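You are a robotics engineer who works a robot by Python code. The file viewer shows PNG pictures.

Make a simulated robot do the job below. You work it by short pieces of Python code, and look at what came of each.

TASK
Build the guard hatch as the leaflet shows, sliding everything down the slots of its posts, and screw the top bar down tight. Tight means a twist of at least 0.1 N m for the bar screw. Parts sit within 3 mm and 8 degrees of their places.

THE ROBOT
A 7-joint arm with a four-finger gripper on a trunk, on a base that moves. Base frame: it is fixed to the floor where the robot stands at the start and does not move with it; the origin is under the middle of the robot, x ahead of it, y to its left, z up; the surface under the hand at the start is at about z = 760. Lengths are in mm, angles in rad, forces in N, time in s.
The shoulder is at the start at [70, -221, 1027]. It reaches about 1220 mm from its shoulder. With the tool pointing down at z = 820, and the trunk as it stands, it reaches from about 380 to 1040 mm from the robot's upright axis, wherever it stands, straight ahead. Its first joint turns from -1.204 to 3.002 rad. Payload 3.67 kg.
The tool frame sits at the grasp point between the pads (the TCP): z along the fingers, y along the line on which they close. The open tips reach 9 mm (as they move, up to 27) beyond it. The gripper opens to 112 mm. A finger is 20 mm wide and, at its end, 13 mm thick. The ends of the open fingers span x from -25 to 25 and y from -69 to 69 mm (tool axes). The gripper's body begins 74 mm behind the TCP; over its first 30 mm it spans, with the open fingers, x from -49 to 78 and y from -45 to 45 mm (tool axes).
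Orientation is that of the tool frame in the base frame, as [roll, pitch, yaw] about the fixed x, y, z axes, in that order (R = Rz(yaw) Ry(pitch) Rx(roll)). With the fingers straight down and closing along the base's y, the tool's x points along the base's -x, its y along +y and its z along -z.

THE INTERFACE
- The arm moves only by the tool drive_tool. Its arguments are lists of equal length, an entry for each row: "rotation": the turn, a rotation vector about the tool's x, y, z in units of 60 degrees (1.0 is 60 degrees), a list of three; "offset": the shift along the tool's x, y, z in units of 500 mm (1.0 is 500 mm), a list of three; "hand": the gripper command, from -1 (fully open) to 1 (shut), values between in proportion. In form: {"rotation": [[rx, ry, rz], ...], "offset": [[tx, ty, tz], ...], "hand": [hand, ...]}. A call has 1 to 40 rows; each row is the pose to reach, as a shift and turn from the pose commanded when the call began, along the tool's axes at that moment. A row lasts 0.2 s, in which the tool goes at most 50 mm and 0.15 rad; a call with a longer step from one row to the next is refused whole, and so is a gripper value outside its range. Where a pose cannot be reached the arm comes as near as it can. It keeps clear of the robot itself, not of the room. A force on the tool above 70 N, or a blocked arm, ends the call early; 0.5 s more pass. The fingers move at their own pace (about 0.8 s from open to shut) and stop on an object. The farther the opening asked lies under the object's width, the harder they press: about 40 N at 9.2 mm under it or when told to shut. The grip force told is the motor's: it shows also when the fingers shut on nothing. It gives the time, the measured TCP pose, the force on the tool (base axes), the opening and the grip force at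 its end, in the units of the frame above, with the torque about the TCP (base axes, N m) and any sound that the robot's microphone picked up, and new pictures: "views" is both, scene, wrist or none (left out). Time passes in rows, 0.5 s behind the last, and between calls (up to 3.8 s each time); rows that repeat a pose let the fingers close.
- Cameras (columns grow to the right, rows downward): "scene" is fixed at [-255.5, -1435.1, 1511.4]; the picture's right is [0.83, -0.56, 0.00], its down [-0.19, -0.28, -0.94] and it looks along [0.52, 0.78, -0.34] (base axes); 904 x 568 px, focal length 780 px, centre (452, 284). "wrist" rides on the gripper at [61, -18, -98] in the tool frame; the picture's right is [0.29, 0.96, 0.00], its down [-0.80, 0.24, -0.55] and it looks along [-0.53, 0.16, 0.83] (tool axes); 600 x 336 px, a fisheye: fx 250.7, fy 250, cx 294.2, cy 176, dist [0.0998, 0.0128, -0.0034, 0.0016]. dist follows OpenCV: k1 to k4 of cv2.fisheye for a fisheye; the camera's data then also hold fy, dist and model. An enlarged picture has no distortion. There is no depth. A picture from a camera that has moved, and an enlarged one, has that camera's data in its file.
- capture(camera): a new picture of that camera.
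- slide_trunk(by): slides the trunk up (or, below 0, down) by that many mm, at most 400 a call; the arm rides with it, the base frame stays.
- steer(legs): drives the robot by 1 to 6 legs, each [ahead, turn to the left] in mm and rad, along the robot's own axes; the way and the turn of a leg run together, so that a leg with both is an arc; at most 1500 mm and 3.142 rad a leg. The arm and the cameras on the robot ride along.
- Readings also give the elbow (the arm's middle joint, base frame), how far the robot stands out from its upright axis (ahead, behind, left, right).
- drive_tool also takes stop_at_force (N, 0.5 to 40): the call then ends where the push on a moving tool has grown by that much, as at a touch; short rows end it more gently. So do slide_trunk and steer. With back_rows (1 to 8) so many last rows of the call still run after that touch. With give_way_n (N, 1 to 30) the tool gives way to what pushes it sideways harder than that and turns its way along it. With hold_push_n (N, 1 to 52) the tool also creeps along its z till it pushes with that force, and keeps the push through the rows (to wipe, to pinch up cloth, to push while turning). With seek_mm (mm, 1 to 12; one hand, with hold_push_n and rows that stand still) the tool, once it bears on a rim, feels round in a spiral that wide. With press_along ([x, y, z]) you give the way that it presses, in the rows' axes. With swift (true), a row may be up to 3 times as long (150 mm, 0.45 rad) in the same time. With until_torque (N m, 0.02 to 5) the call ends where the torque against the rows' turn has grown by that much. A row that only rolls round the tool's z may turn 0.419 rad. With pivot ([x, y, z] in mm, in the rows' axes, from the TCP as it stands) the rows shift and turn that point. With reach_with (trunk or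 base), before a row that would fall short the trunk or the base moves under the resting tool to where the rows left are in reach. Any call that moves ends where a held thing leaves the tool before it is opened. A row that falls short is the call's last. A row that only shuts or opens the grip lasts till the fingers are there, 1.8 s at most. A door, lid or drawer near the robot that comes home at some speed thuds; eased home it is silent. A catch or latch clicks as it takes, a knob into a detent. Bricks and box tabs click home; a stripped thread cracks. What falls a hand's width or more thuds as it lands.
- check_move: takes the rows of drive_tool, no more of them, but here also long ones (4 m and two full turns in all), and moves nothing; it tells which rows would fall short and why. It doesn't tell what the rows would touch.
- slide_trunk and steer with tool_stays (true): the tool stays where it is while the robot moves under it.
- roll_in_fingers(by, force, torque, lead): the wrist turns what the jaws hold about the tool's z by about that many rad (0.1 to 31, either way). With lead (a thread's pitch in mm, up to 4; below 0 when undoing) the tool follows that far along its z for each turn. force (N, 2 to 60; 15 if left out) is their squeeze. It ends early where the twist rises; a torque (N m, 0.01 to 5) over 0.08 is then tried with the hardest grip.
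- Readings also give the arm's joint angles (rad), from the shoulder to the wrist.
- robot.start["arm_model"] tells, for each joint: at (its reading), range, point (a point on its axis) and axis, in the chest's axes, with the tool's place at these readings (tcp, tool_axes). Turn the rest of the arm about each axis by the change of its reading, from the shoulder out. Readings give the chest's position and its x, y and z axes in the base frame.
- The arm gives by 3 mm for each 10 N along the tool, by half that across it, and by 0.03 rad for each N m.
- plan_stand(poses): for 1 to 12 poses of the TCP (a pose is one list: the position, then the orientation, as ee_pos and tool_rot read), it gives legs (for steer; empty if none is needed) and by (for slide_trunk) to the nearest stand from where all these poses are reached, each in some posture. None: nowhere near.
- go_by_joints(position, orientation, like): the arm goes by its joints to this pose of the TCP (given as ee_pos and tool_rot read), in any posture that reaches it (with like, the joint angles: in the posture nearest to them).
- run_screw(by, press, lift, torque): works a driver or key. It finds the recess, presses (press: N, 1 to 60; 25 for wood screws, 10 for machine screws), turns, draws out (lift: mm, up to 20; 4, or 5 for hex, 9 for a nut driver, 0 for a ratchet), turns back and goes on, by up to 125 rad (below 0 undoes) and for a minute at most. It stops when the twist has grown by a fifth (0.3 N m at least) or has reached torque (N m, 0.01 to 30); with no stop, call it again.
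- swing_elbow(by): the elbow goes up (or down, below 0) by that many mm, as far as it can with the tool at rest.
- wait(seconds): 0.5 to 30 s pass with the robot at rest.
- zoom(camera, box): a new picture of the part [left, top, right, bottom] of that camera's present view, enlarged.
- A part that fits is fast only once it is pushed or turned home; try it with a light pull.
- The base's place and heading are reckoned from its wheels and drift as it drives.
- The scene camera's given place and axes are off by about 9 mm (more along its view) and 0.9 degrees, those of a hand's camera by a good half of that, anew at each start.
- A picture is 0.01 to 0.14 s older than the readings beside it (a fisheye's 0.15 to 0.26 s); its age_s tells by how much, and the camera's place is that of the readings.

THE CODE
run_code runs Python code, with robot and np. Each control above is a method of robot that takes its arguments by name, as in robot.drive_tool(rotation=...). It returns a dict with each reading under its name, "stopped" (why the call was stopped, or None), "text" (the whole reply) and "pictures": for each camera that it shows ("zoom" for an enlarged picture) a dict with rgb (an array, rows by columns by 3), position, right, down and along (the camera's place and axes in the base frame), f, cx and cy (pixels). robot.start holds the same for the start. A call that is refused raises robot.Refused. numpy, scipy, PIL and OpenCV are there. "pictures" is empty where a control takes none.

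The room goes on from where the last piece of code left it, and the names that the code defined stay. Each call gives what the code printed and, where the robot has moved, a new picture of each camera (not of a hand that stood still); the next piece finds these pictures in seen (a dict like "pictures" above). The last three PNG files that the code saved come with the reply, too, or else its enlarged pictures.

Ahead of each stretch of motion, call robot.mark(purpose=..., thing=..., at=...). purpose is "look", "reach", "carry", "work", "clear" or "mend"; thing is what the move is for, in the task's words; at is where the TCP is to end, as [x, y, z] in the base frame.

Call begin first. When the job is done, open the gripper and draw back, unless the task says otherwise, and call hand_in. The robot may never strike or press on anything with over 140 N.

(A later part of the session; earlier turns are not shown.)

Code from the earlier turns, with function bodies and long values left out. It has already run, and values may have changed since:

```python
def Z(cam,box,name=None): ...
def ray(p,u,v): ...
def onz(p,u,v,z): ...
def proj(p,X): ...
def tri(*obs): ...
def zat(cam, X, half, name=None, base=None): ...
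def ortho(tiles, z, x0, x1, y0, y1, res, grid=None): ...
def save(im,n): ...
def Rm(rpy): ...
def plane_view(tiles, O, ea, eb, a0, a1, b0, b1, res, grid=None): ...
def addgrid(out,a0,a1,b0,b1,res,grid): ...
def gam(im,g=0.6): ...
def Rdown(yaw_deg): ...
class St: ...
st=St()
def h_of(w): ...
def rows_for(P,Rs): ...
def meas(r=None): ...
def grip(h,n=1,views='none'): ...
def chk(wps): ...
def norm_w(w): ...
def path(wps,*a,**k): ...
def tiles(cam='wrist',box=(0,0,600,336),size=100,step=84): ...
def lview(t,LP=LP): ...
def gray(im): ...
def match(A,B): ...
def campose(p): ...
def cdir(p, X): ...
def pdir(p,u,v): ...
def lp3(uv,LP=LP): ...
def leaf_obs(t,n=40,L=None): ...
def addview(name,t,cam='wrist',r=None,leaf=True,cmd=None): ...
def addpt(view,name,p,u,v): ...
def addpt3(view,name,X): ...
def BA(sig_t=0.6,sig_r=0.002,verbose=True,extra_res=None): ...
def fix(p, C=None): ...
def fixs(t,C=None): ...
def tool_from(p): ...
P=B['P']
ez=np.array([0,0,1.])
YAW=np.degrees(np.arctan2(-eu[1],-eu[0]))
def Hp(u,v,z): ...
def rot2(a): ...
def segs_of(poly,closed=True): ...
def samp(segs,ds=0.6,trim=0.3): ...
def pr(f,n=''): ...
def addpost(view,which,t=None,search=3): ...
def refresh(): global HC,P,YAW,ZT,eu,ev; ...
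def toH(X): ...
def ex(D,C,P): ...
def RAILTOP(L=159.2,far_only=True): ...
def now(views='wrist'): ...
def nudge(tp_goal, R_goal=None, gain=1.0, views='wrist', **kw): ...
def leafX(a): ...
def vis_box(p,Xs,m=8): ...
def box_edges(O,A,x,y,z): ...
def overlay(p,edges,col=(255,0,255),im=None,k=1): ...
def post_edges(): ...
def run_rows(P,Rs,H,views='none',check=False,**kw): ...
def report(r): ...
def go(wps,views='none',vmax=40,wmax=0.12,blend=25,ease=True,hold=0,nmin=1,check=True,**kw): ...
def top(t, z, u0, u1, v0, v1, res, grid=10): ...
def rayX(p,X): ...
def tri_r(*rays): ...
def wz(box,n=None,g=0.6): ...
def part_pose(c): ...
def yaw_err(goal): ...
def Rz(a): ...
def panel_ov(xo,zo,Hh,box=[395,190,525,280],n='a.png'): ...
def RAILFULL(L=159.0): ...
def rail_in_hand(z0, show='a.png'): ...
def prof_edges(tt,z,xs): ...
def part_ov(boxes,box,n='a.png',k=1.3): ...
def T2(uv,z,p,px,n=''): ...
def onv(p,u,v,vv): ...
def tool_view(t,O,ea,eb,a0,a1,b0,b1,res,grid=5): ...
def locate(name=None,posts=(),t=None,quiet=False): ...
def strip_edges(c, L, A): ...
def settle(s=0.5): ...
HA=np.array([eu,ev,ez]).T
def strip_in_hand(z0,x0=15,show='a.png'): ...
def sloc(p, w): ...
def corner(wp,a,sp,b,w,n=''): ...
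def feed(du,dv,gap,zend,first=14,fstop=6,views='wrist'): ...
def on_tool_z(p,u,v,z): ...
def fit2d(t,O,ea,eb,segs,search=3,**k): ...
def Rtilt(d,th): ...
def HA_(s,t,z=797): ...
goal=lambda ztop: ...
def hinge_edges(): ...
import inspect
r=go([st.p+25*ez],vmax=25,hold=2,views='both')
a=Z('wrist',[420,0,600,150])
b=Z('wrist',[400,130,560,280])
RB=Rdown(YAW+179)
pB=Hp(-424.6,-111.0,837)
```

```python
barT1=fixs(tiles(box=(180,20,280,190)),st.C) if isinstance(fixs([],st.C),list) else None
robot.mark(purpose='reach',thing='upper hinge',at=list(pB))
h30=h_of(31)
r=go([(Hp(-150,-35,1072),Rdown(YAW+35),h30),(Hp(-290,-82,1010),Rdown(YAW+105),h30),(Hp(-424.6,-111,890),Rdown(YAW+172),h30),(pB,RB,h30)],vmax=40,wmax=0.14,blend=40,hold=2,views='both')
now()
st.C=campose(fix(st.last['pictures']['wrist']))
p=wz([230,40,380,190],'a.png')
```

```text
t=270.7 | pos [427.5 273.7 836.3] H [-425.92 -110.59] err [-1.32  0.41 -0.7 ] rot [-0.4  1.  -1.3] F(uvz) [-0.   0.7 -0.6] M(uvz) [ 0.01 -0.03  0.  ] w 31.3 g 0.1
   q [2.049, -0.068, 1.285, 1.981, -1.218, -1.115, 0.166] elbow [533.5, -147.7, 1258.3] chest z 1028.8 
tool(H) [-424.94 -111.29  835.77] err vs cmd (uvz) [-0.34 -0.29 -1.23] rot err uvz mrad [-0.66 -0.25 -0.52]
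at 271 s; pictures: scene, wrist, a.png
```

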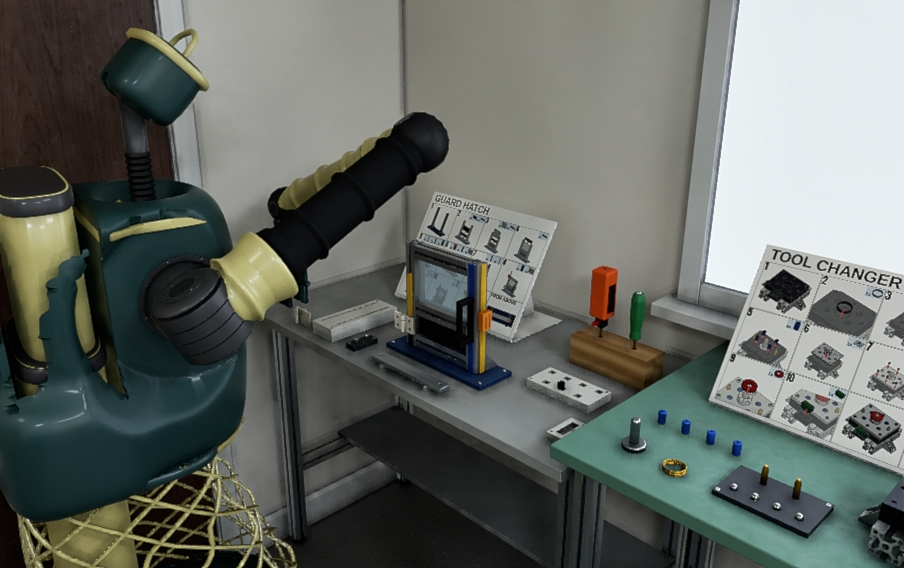

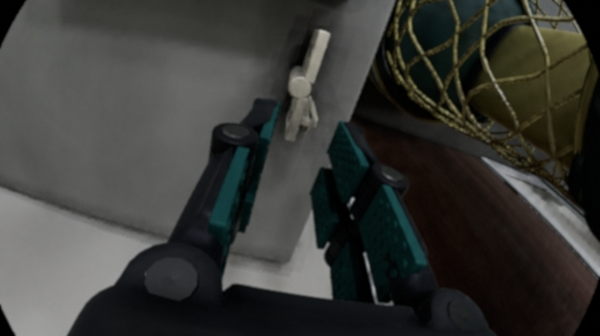

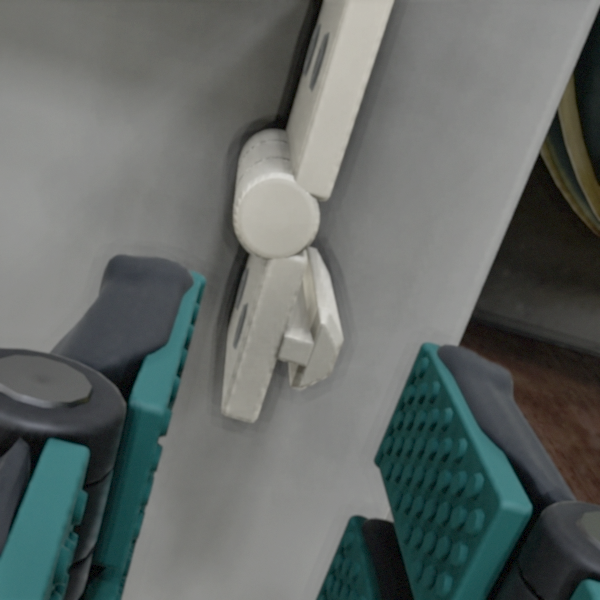

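```python
tB=fixs(tiles(box=(260,10,350,160),size=80,step=60),st.C)
im=top(tB,797.6,-432,-350,-130,-90,0.1,5)
print(type(im),getattr(im,'shape',None))
save(im,'a.png')
sp=Z('scene',[280,285,330,335],'b.png')
```

```text
<class 'numpy.ndarray'> (400, 820, 3)
at 271 s; pictures: a.png, b.png
```

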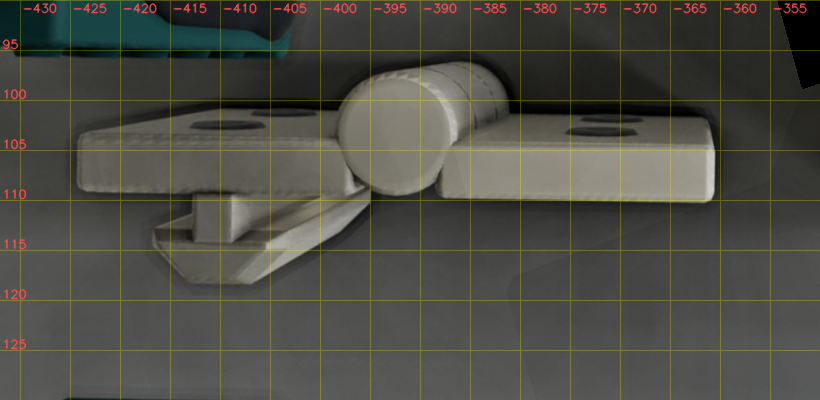

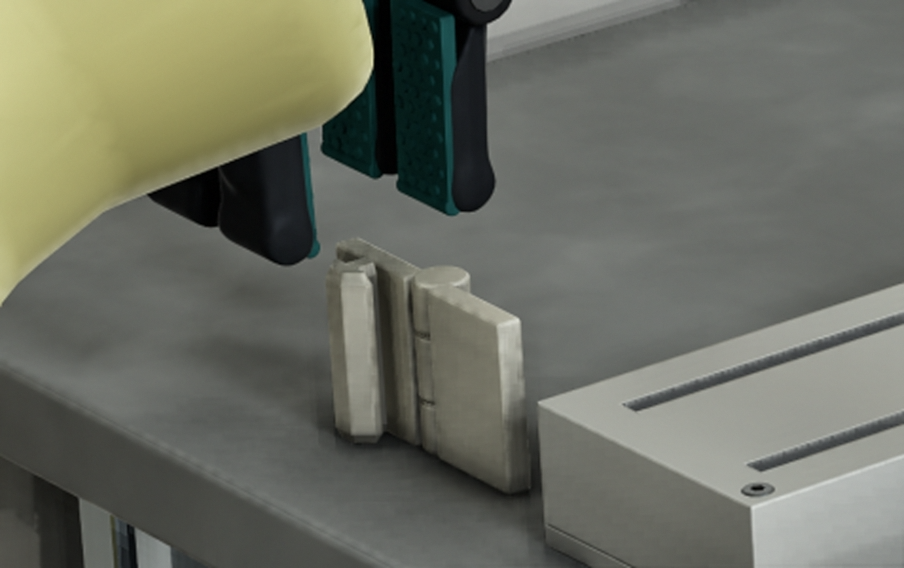

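```python
pg=Hp(-425.5,-111.0,812)
robot.mark(purpose='reach',thing='upper hinge',at=list(pg))
r=go([(pg,RB,h_of(27))],vmax=12,hold=1)
r=grip(1,1,views='both')
now()
st.C=campose(fix(st.last['pictures']['wrist']))
p=wz([240,30,390,180],'a.png')
sp=Z('scene',[280,285,330,335],'b.png')
```

```text
t=271.8 | pos [426.2 274.7 812.3] H [-427.13 -111.69] err [-1.63 -0.69  0.3 ] rot [-1.6 -1.  -1.3] F(uvz) [-0.6  1.3 -0.4] M(uvz) [ 0.01 -0.   -0.01] w 27.6 g 0.5
   q [2.035, -0.087, 1.248, 1.979, -1.244, -1.08, 0.178] elbow [536.0, -142.1, 1248.6] chest z 1028.8 
t=272.4 | pos [426.5 274.5 812.3] H [-426.88 -111.43] err [-1.38 -0.43  0.3 ] rot [-1.6 -1.  -1.3] F(uvz) [ 0.4 -0.2  0.4] M(uvz) [ 0.01 -0.02 -0.02] w 15.4 g 39.4
   q [2.028, -0.086, 1.253, 1.979, -1.25, -1.087, 0.18] elbow [537.2, -141.9, 1247.3] chest z 1028.9 
tool(H) [-424.66 -110.54  809.85] err vs cmd (uvz) [ 0.84  0.46 -2.15] rot err uvz mrad [-0.8  -0.64 -0.34]
at 272 s; pictures: scene, wrist, a.png, b.png
```

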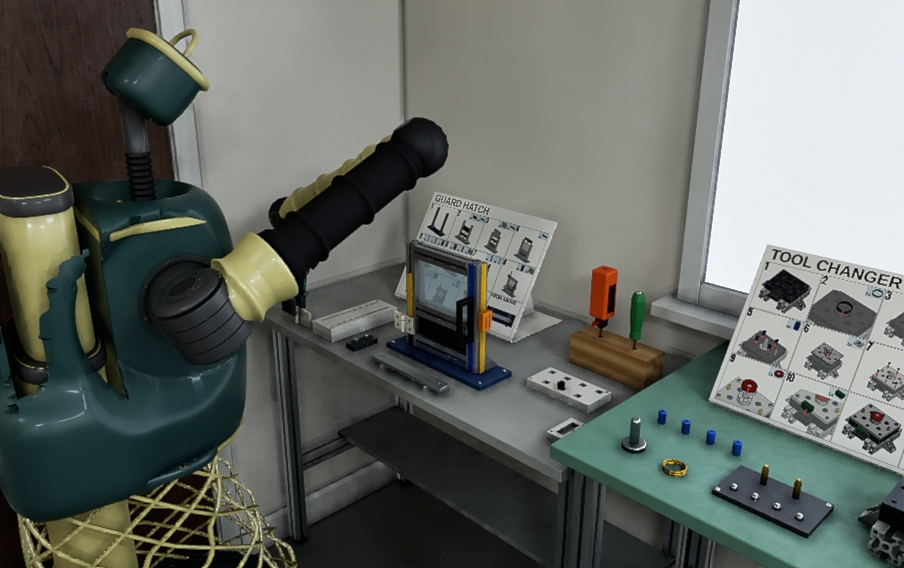

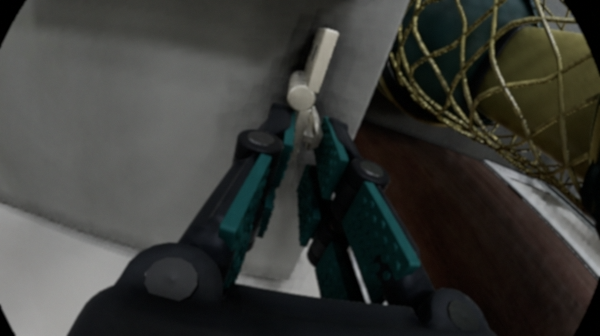

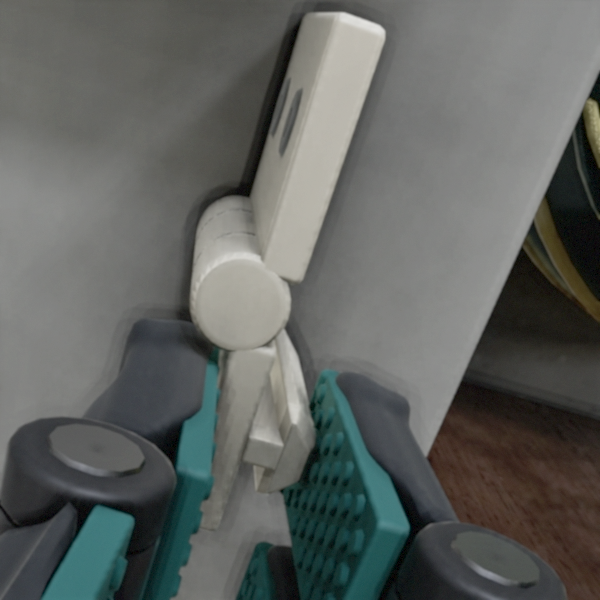

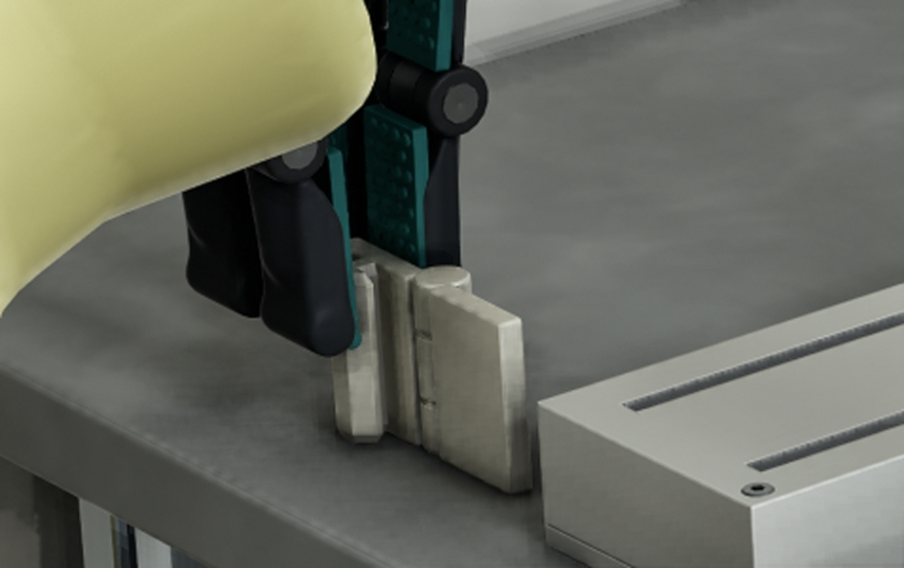

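```python
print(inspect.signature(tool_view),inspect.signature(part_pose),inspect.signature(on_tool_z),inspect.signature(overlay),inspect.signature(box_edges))
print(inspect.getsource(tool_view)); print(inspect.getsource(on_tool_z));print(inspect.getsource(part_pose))
tB2=fixs(tiles(box=(270,15,350,160),size=80,step=60),st.C)
im=plane_view(tB2,st.tp+st.tR[:,2]*13.2,st.tR[:,0],st.tR[:,1],-5,70,-20,20,0.1,5)
save(im,'a.png')
```

```text
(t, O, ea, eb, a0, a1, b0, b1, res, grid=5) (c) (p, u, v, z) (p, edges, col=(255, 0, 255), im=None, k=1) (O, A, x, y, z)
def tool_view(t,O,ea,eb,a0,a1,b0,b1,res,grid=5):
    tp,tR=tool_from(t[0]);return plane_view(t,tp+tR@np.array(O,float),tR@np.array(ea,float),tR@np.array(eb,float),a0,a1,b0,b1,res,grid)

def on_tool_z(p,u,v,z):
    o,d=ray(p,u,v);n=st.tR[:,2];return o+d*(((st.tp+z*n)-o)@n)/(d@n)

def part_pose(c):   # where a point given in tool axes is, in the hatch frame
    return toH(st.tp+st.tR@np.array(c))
at 272 s; pictures: a.png
```

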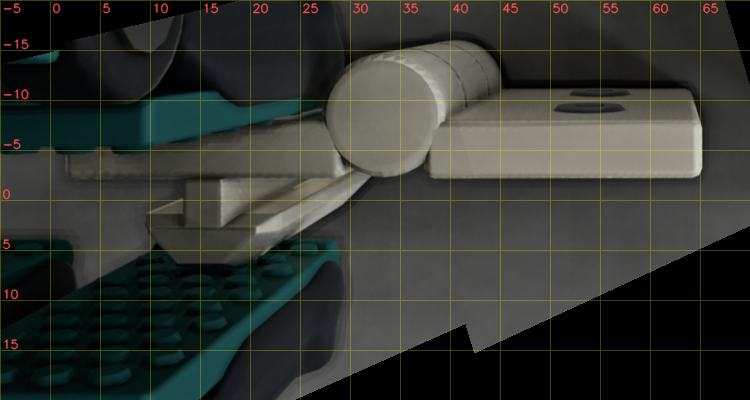

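```python
R0=Rdown(YAW)
ph=Hp(-80.9,-13.5,1077)
robot.mark(purpose='carry',thing='upper hinge',at=list(Hp(-80.9,-13.5,1044.5)))
r=go([(st.p+60*ez,RB,1),(Hp(-330,-90,1020),Rdown(YAW+115),1),(Hp(-190,-45,1098),Rdown(YAW+40),1),(Hp(-84,-14,1095),R0,1),(ph,R0,1)],vmax=40,wmax=0.135,blend=30,hold=2,views='both')
t=locate('HB1',posts=('PL',))
p=wz([272,60,352,140],'a.png')
sp=Z('scene',[385,215,440,255],'b.png')
print('stem',part_pose([15.3,-2.25,53.7]))
```

```text
t=278.6 | pos [ 585.2  -49.3 1076.4] H [-80.34 -11.72] err [ 0.56  1.78 -0.6 ] rot [2.6 0.  4.7] F(uvz) [ 0.1 -0.1 -0.2] M(uvz) [-0.01  0.02  0.01] w 15.4 g 40.2
   q [2.761, 0.346, 0.691, 1.993, -0.565, -1.117, 2.26] elbow [281.6, -377.2, 1479.8] chest z 1028.2 
leaflet matches 1570 rms px [0.34 0.4 ]
PL d [-0.03 -0.02] ang -0.23 s 0.9981 q 0.41 [ 595.83  -33.79 1013.29]
vision tool(H) [ -79.08  -12.04 1076.82] | camdata [ -78.46  -10.65 1076.15] | ee [ -80.34  -11.72 1076.4 ] | cmd [ -80.9  -13.5 1077. ] | rot vs cmd [5.11 1.13 5.42] rot corr [ 2.16  1.51 -0.17] rms 0.57
stem [ -94.42  -14.1  1023.13]
at 279 s; pictures: scene, wrist, a.png, b.png
```

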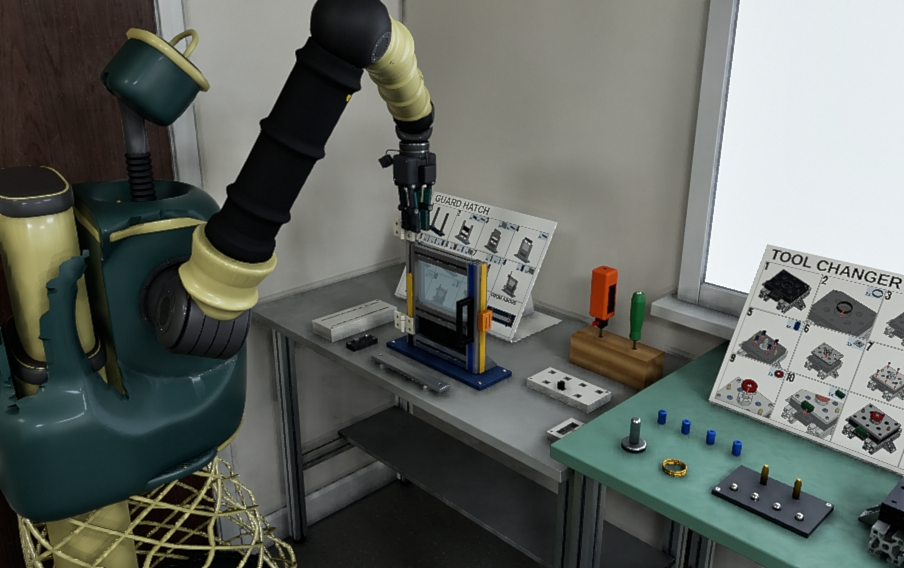

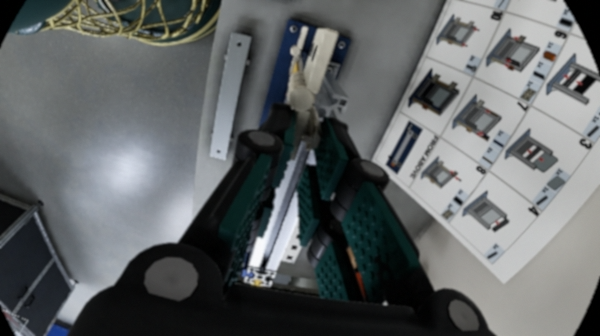

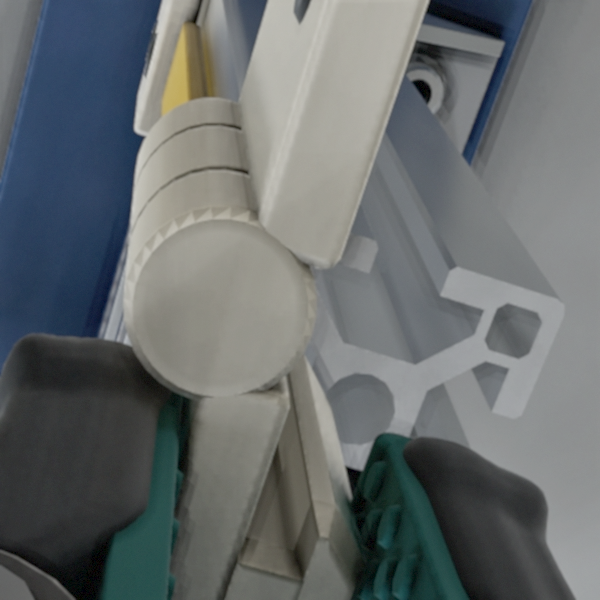

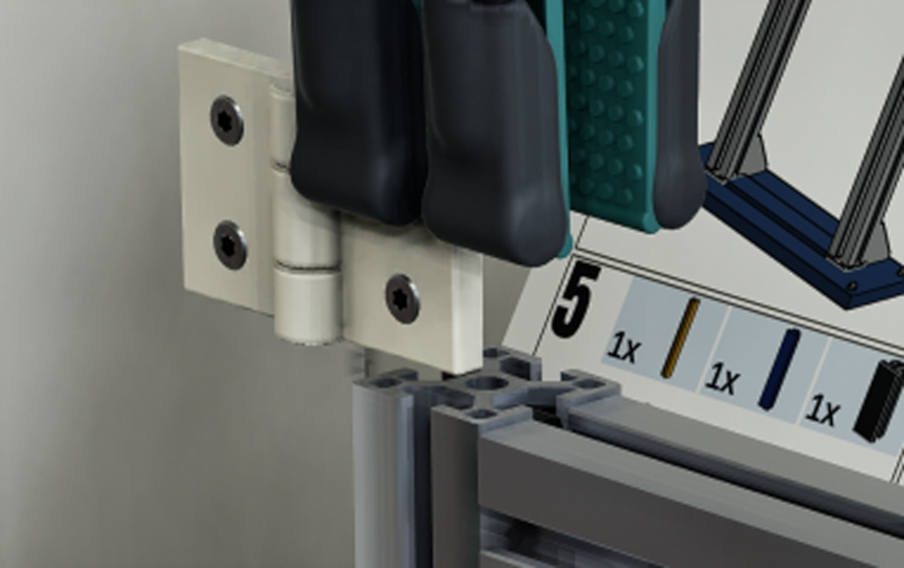

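```python
post=box_edges(P['PL'],HA,(-15,15),(-15,15),(-0.01,0))
leaf=box_edges(st.tp,st.tR,(1.7,65.2),(-7.8,-2.25),(13.2,53.7))
im=overlay(p,post,(255,0,255),gam(p['rgb'],0.6));im=overlay(p,leaf,(0,255,0),im);save(im,'a.png')
s2=sloc(sp,'PL')
im=overlay(s2,post,(255,0,255));im=overlay(s2,leaf,(0,255,0),im);save(im,'b.png')
```

```text
at 279 s; pictures: a.png, b.png
```

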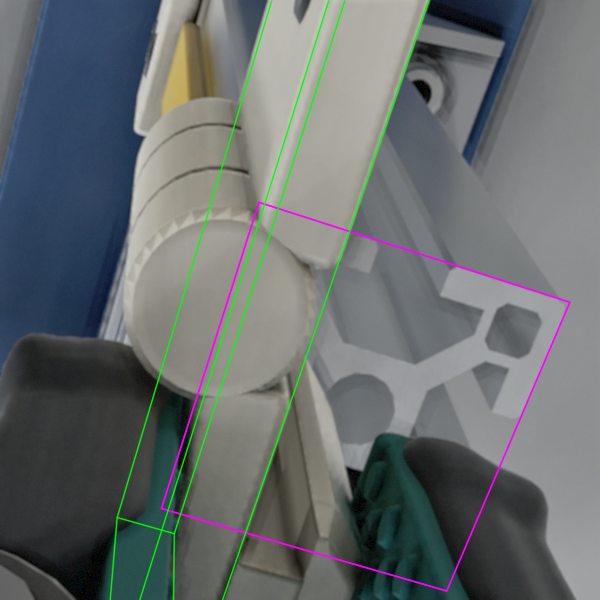

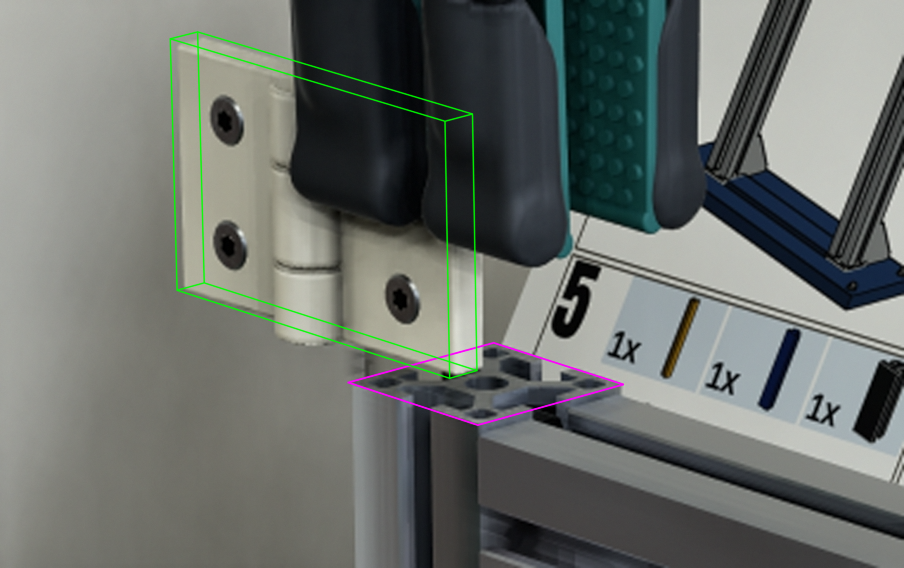

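```python
p2=wz([300,15,350,65],'a.png')
sp2=Z('scene',[390,215,410,228],'b.png')
```

```text
at 279 s; pictures: a.png, b.png
```

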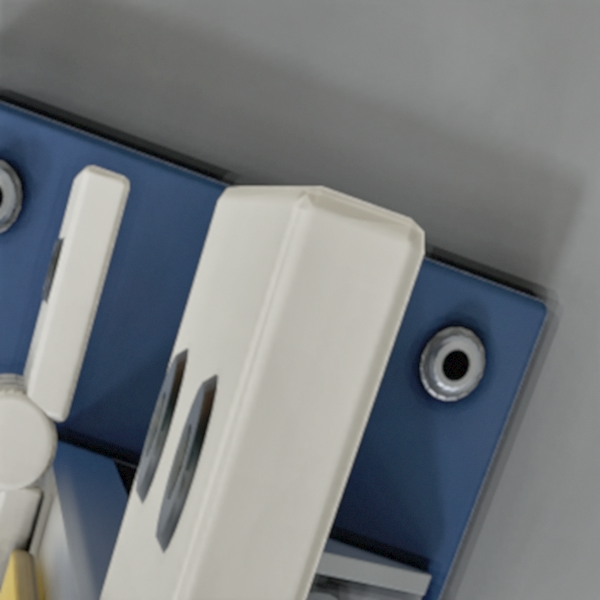

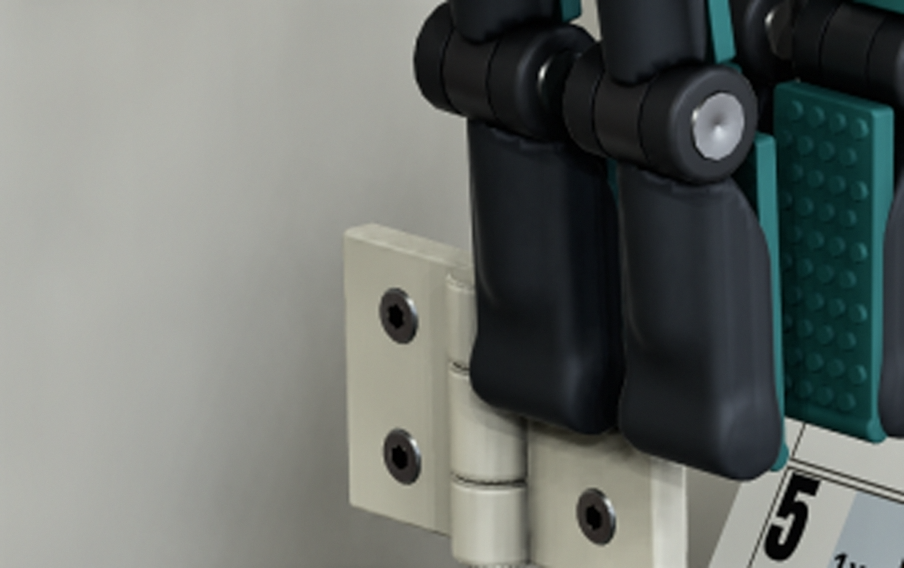

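```python
c1=corner(p2,(305,183),sp2,(342,232),'PL','front top corner')
c2=corner(p2,(428,222),sp2,(371,221),'PL','back top corner')
print('expected if centred: u',-(65.2-15.3),'v',-15.75-5.5,-15.75)
```

```text
front top corner rel. post [-49.13 -19.72  47.49] [0.49, 0.49] in tool [64.79 -7.4  14.49]
back top corner rel. post [-49.34 -14.33  47.95] [0.49, 0.49] in tool [64.97 -2.   14.06]
expected if centred: u -49.900000000000006 v -21.25 -15.75
at 279 s; pictures: none, as the robot has not moved
```

```python
zend=st.p[2]-(st.tp[2]-ZT-27-2.0)
robot.mark(purpose='carry',thing='upper hinge into left post front slot',at=list(Hp(-81.4,-15.1,zend)))
ok=feed(-0.55,-1.65,7.7,zend,first=10,fstop=6,views='both')
print(ok,zend)
sp=Z('scene',[385,220,440,260],'b.png')
```

```text
t=280.5 | pos [ 581.8  -47.5 1059.1] H [-82.71 -14.76] err [-1.26  0.39 -0.2 ] rot [ 6.6 -5.   3.7] F(uvz) [ 3.9 -0.9  0.8] M(uvz) [ 0.  -0.1  0. ] w 15.4 g 39.8
   q [2.747, 0.34, 0.688, 2.018, -0.585, -1.084, 2.279] elbow [287.7, -373.4, 1477.7] chest z 1028.7 
t=281.2 | pos [ 582.8  -48.3 1043.9] H [-81.74 -13.91] err [-0.76  1.24 -0.15] rot [ 3.6 -2.   3.7] F(uvz) [ 1.6  1.1 -0.9] M(uvz) [ 0.01 -0.05 -0.03] w 15.4 g 39.5
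   q [2.737, 0.333, 0.675, 2.032, -0.592, -1.052, 2.281] elbow [291.9, -368.0, 1476.9] chest z 1028.7 
True 1044.0505027936329
at 281 s; pictures: scene, wrist, b.png
```

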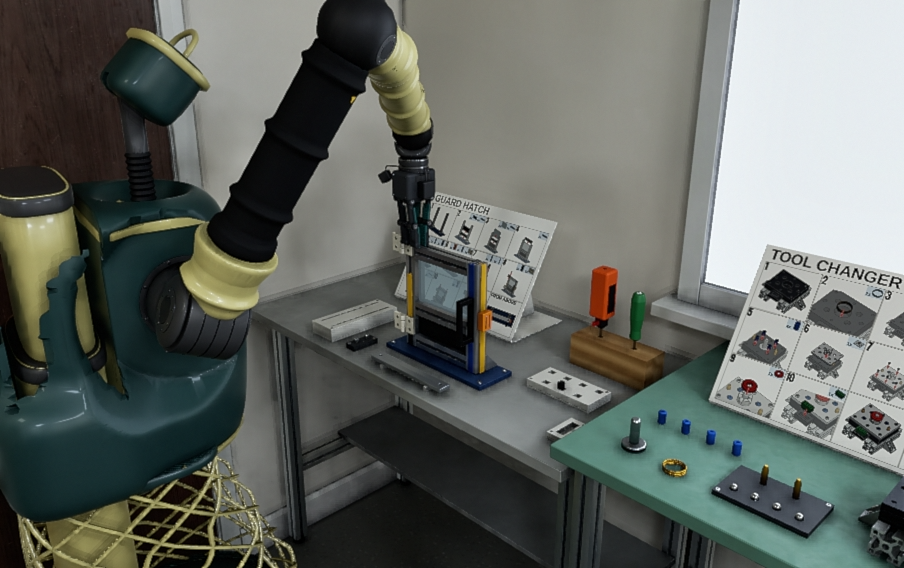

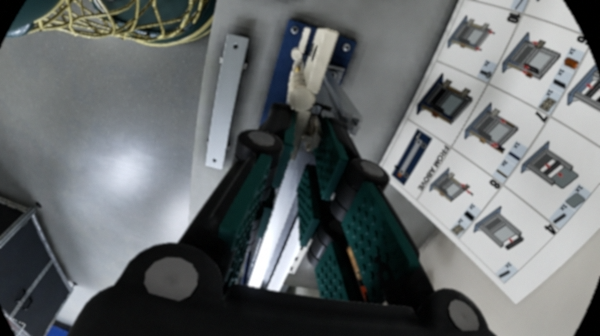

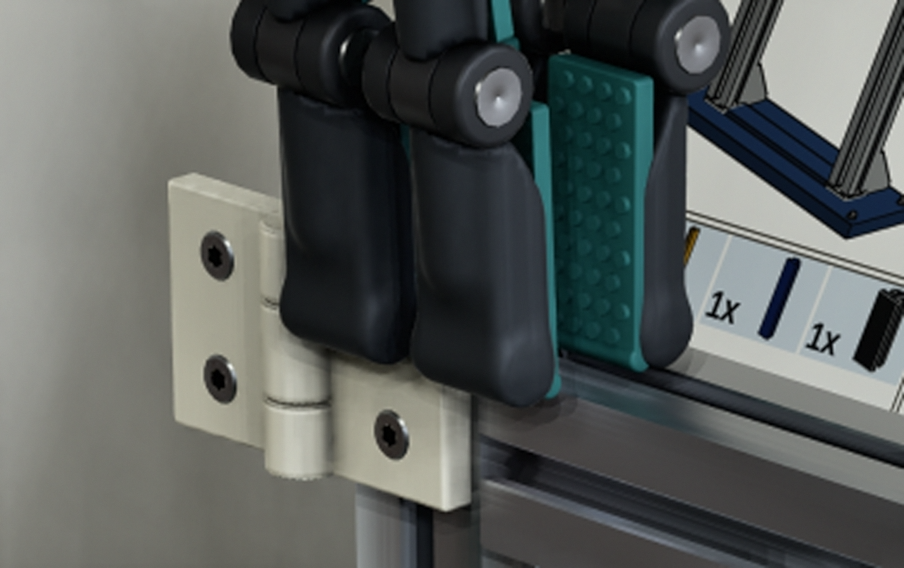

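```python
robot.mark(purpose='clear',thing='upper hinge',at=list(st.p))
r=grip(h_of(26),2,views='both')
print(r.get('sound'))
sp=Z('scene',[370,220,470,345],'b.png')
```

```text
t=282.0 | pos [ 583.3  -49.1 1043.8] H [-80.87 -13.56] err [ 0.11  1.59 -0.25] rot [-1.6  6.   3.7] F(uvz) [ 0.4 -0.1 -0.3] M(uvz) [0.   0.01 0.  ] w 26.1 g 0.1
   q [2.733, 0.339, 0.677, 2.03, -0.586, -1.058, 2.278] elbow [296.2, -370.9, 1474.1] chest z 1028.7 
None
at 282 s; pictures: scene, wrist, b.png
```

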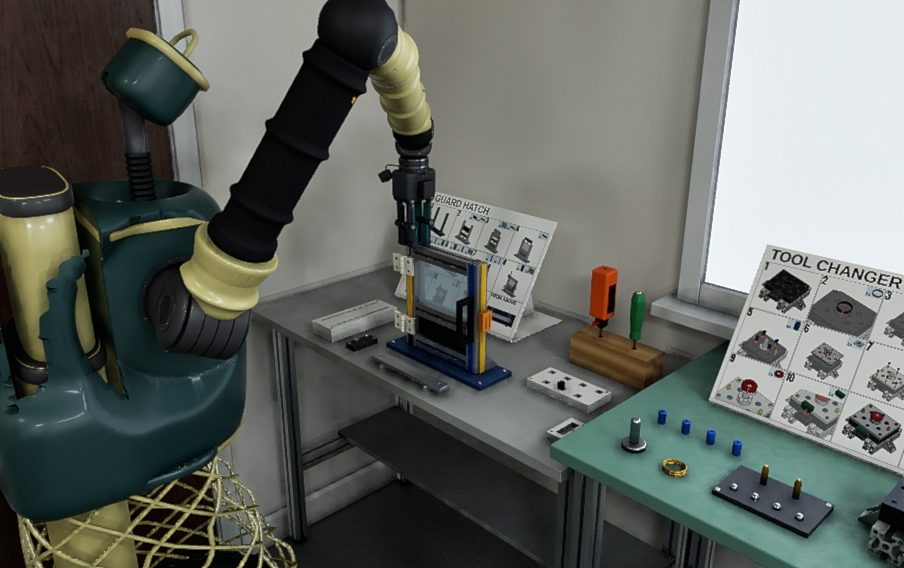

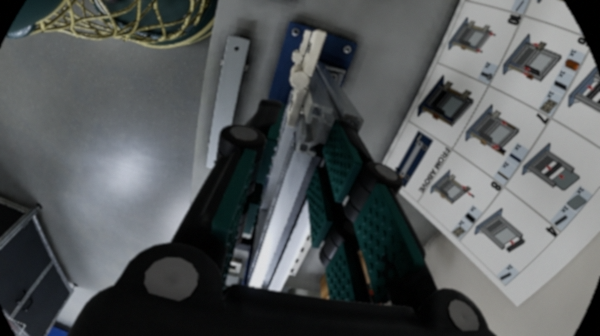

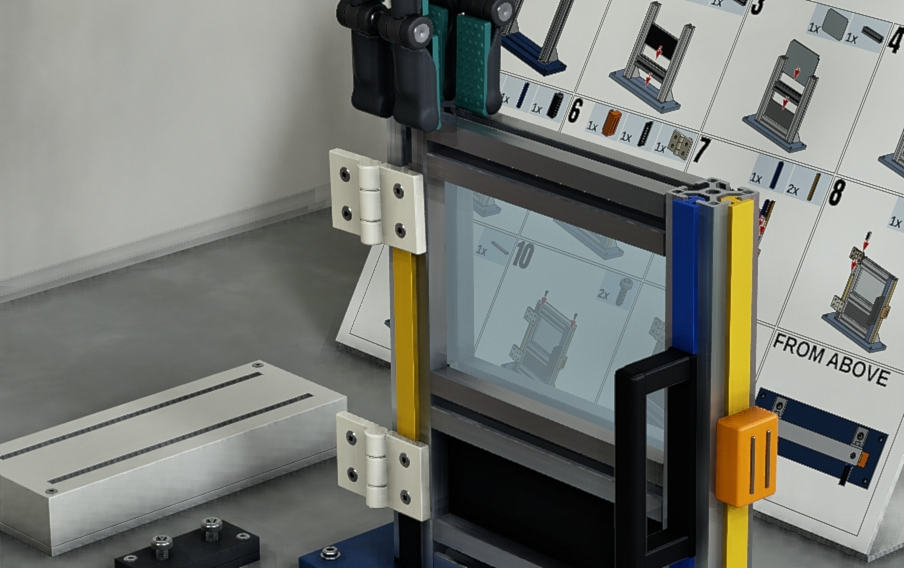

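```python
pk=Hp(295,56.6,832)
robot.mark(purpose='reach',thing='black strip',at=list(pk-23*ez))
r=go([st.p+32*ez,Hp(150,25,1082),Hp(295,56.6,930),pk],vmax=42,blend=30,hold=2,views='both')
t=locate('K2')
tk=fixs(tiles(box=(270,70,350,150),size=80,step=60),st.C)
save(gam(top(tk,793,260,300,42,74,0.06,2),0.6),'a.png')
print(toH(st.tp))
```

```text
t=285.7 | pos [ 717.5 -405.6  829.2] H [293.59  56.32] err [-1.41 -0.28 -2.8 ] rot [-1.6  6.   3.7] F(uvz) [ 0.3 -0.3 -0.5] M(uvz) [ 0.   -0.04 -0.05] w 26.1 g 0.0
   q [2.454, 0.747, 0.309, 1.813, -0.997, -0.967, 1.868] elbow [343.4, -567.5, 1307.7] chest z 1029.2 
vision tool(H) [295.18  57.27 829.17] | camdata [295.18  57.27 829.17] | ee [293.59  56.32 829.2 ] | cmd [295.   56.6 832. ] | rot vs cmd [-1.59  4.43  4.57] rot corr [0. 0. 0.] rms 0.00
[295.18  57.27 829.17]
at 286 s; pictures: scene, wrist, a.png
```

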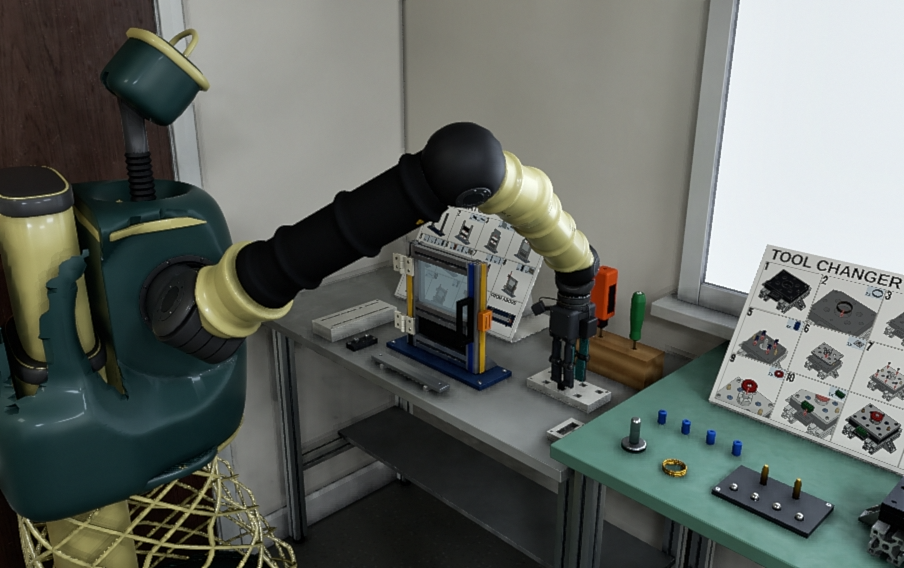

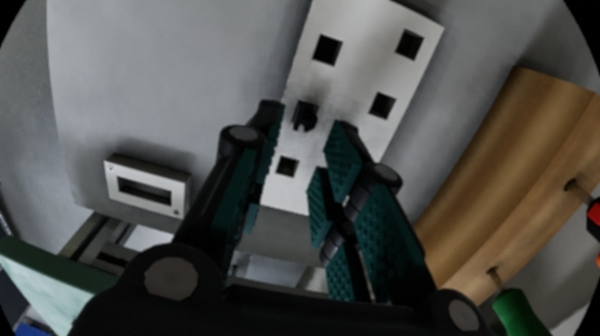

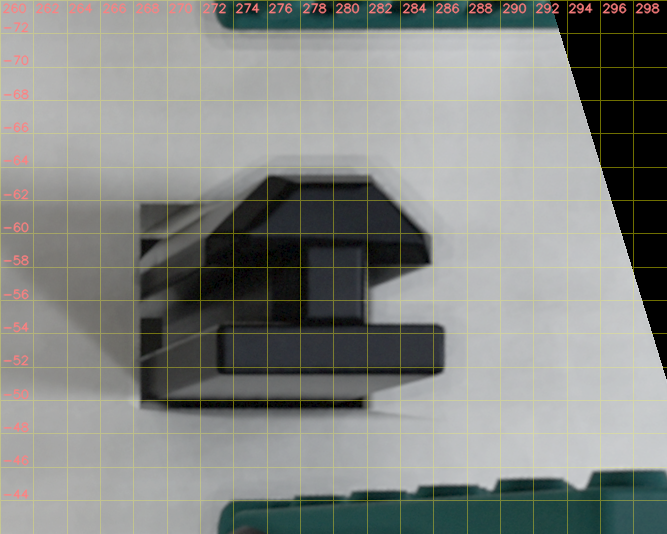

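```python
DRV1=fixs(tiles(box=(470,130,600,336)),st.C)
pg=Hp(295,57.0,810)
robot.mark(purpose='reach',thing='black strip',at=list(pg))
r=go([pg],vmax=12,hold=1)
r=grip(1,1,views='both')
t=locate('K3')
tk=fixs(tiles(box=(270,80,350,160),size=80,step=60),st.C)
zt_=st.tp[2]-793
print(zt_)
save(gam(plane_view(tk,st.tp+st.tR[:,2]*zt_,st.tR[:,0],st.tR[:,1],0,32,-12,12,0.05,2),0.5),'a.png')
```

```text
t=286.9 | pos [ 718.6 -405.8  809.3] H [293.98  57.37] err [-1.02  0.37 -0.7 ] rot [-1.6  6.   3.7] F(uvz) [ 0.2 -1.3  0.2] M(uvz) [ 0.01 -0.04 -0.01] w 26.1 g 0.1
   q [2.426, 0.745, 0.305, 1.813, -1.009, -0.937, 1.874] elbow [352.4, -567.3, 1296.1] chest z 1026.7 
t=287.6 | pos [ 718.6 -405.4  809.5] H [293.59  57.44] err [-1.41  0.44 -0.5 ] rot [3.6 1.  4.7] F(uvz) [ 0.   0.4 -0.6] M(uvz) [-0.02 -0.01 -0.04] w 13.1 g 39.8
   q [2.429, 0.742, 0.302, 1.819, -1.018, -0.93, 1.881] elbow [351.8, -563.8, 1301.2] chest z 1026.8 
vision tool(H) [294.78  57.88 807.68] | camdata [294.78  57.88 807.68] | ee [293.59  57.44 809.5 ] | cmd [295.  57. 810.] | rot vs cmd [4.48 1.35 4.44] rot corr [0. 0. 0.] rms 0.00
14.676441049608684
at 288 s; pictures: scene, wrist, a.png
```

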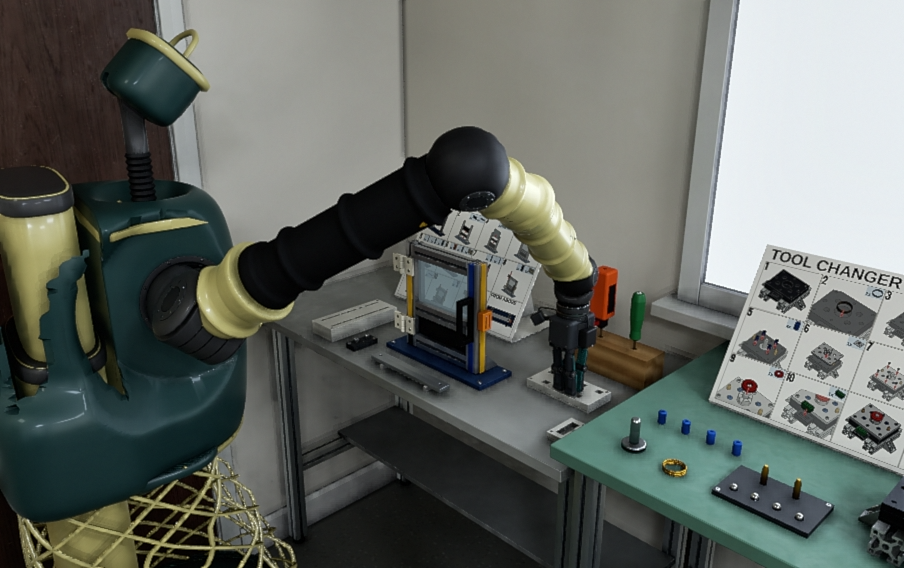

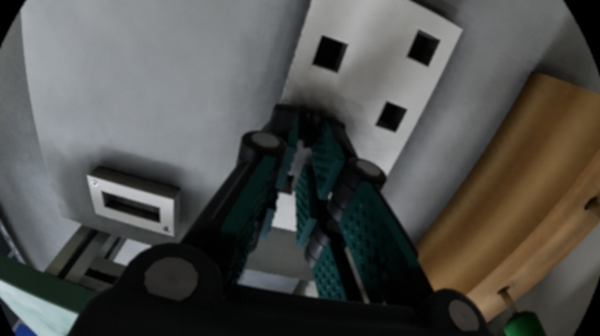

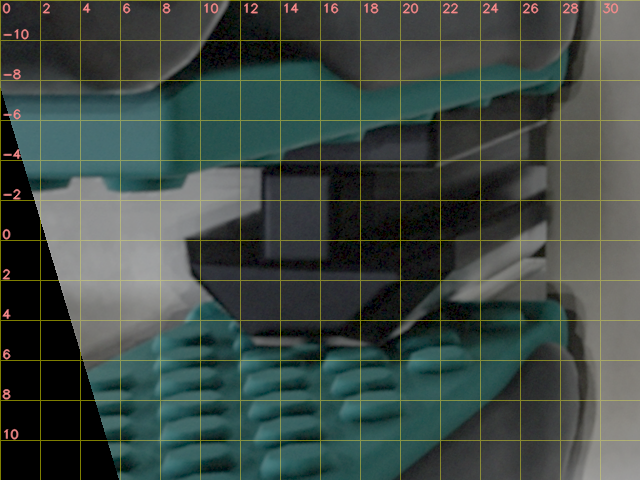

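```python
ph=Hp(-81.2,-12.9,1068)
robot.mark(purpose='carry',thing='black strip',at=list(Hp(-81.2,-12.9,1044)))
r=go([st.p+110*ez,Hp(190,30,1090),Hp(-78,-12,1090),ph],vmax=42,blend=28,hold=2,views='both')
t=locate('K4',posts=('PL',))
barT2=fixs(tiles(box=(190,20,270,180)),st.C)
p=wz([272,85,332,145],'a.png')
sp=Z('scene',[390,220,440,252],'b.png')
print('stem',part_pose([14.8,-3.7,44.5]))
```

```text
t=291.6 | pos [ 584.9  -48.4 1068.6] H [-81.28 -11.86] err [-0.08  1.04  0.6 ] rot [-0.6 -1.   1.7] F(uvz) [-0.   0.3 -0.8] M(uvz) [-0.02 -0.01  0.  ] w 13.1 g 40.1
   q [2.751, 0.344, 0.691, 2.0, -0.569, -1.107, 2.265] elbow [286.9, -374.1, 1477.1] chest z 1026.7 
leaflet matches 1528 rms px [0.35 0.39]
PL d [ 0.24 -0.86] ang 0.12 s 0.9950 q 0.49 [ 595.12  -33.2  1014.9 ]
vision tool(H) [ -80.61  -11.52 1068.2 ] | camdata [ -80.38  -10.6  1067.83] | ee [ -81.28  -11.86 1068.6 ] | cmd [ -81.2  -12.9 1068. ] | rot vs cmd [-2.45  2.59  4.81] rot corr [-0.25  2.61  0.84] rms 0.32
stem [ -95.5   -15.4  1023.75]
at 292 s; pictures: scene, wrist, a.png, b.png
```

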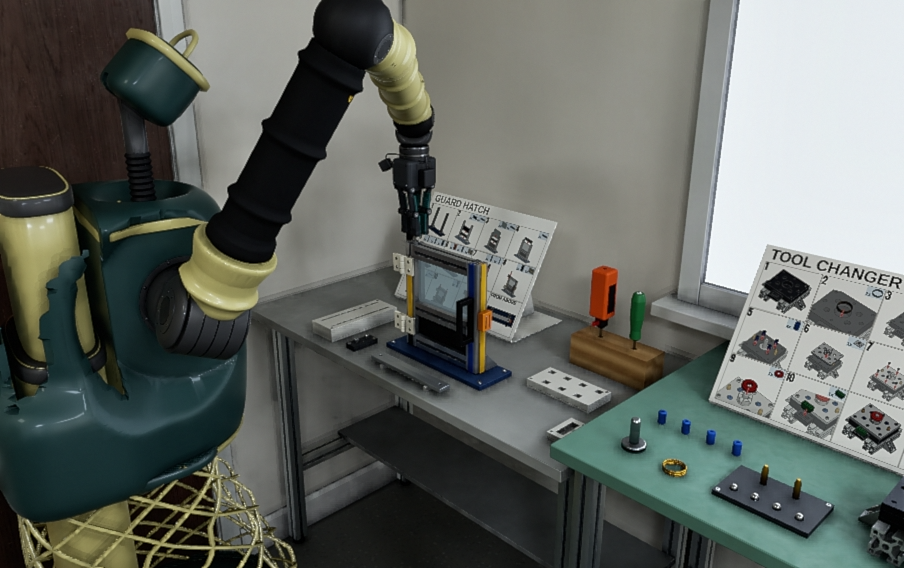

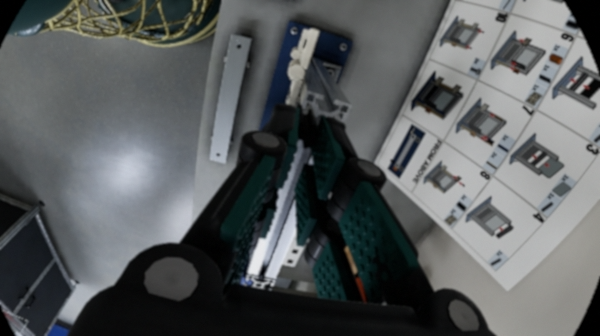

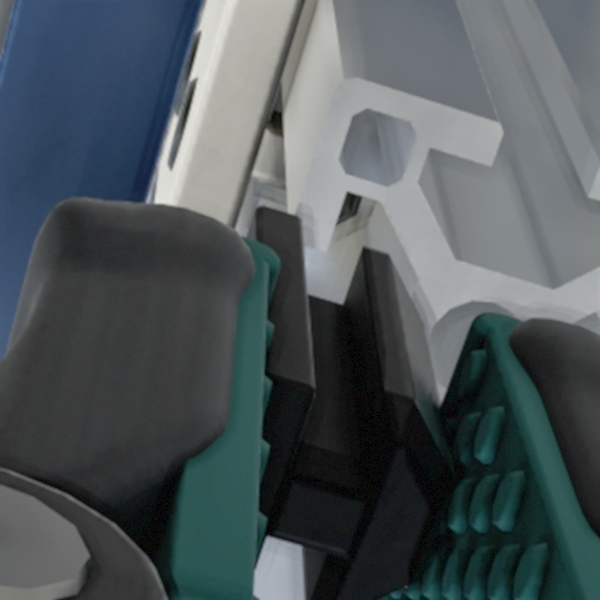

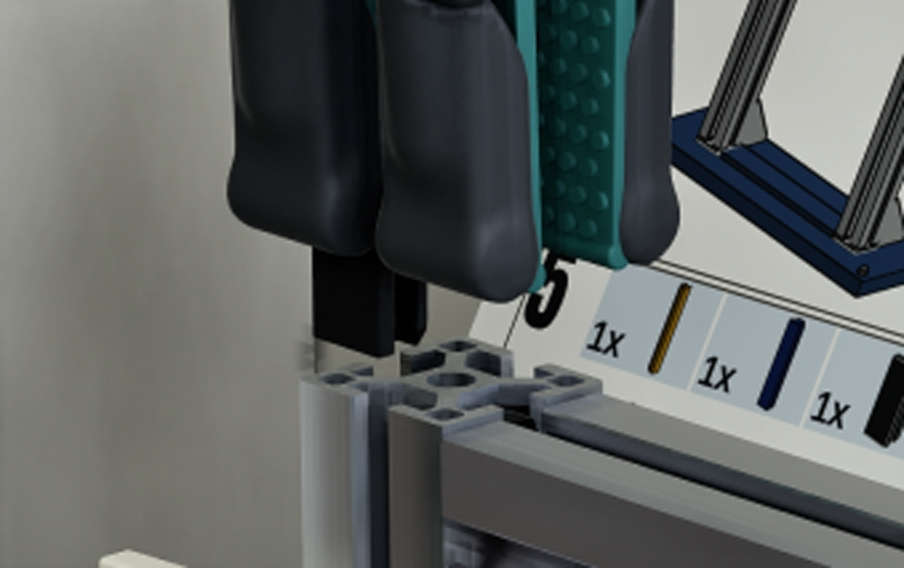

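```python
c=corner(p,(257,205),sp,(313,339),'PL','cap outer-left bottom corner')
print('want (-6.7,-18.8)')
im=overlay(p,post,(255,0,255),gam(p['rgb'],0.6));save(im,'a.png')
```

```text
cap outer-left bottom corner rel. post [ -7.31 -18.23   8.05] [0.05, 0.05] in tool [21.32 -6.49 45.35]
want (-6.7,-18.8)
at 292 s; pictures: a.png
```

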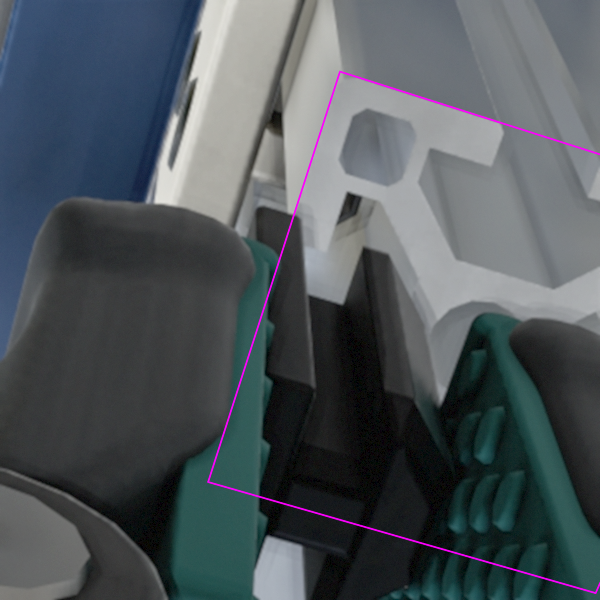

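```python
zend=st.p[2]-(st.tp[2]-ZT-27-2.0)
robot.mark(purpose='carry',thing='black strip into left post front slot',at=list(Hp(-80.7,-13.3,zend)))
ok=feed(0.5,-0.4,8.0,zend,first=17,fstop=6,views='both')
print(ok,zend)
sp=Z('scene',[385,225,440,265],'b.png')
```

```text
t=293.9 | pos [ 584.5  -49.  1043. ] H [-80.76 -12.36] err [-0.06  0.94 -0.67] rot [-0.6 -1.   1.7] F(uvz) [ 0.1  0.3 -0.8] M(uvz) [-0.02 -0.02  0.03] w 13.1 g 39.7
   q [2.737, 0.332, 0.67, 2.026, -0.581, -1.056, 2.271] elbow [292.8, -370.0, 1473.6] chest z 1026.7 
True 1043.6699580744444
at 294 s; pictures: scene, wrist, b.png
```

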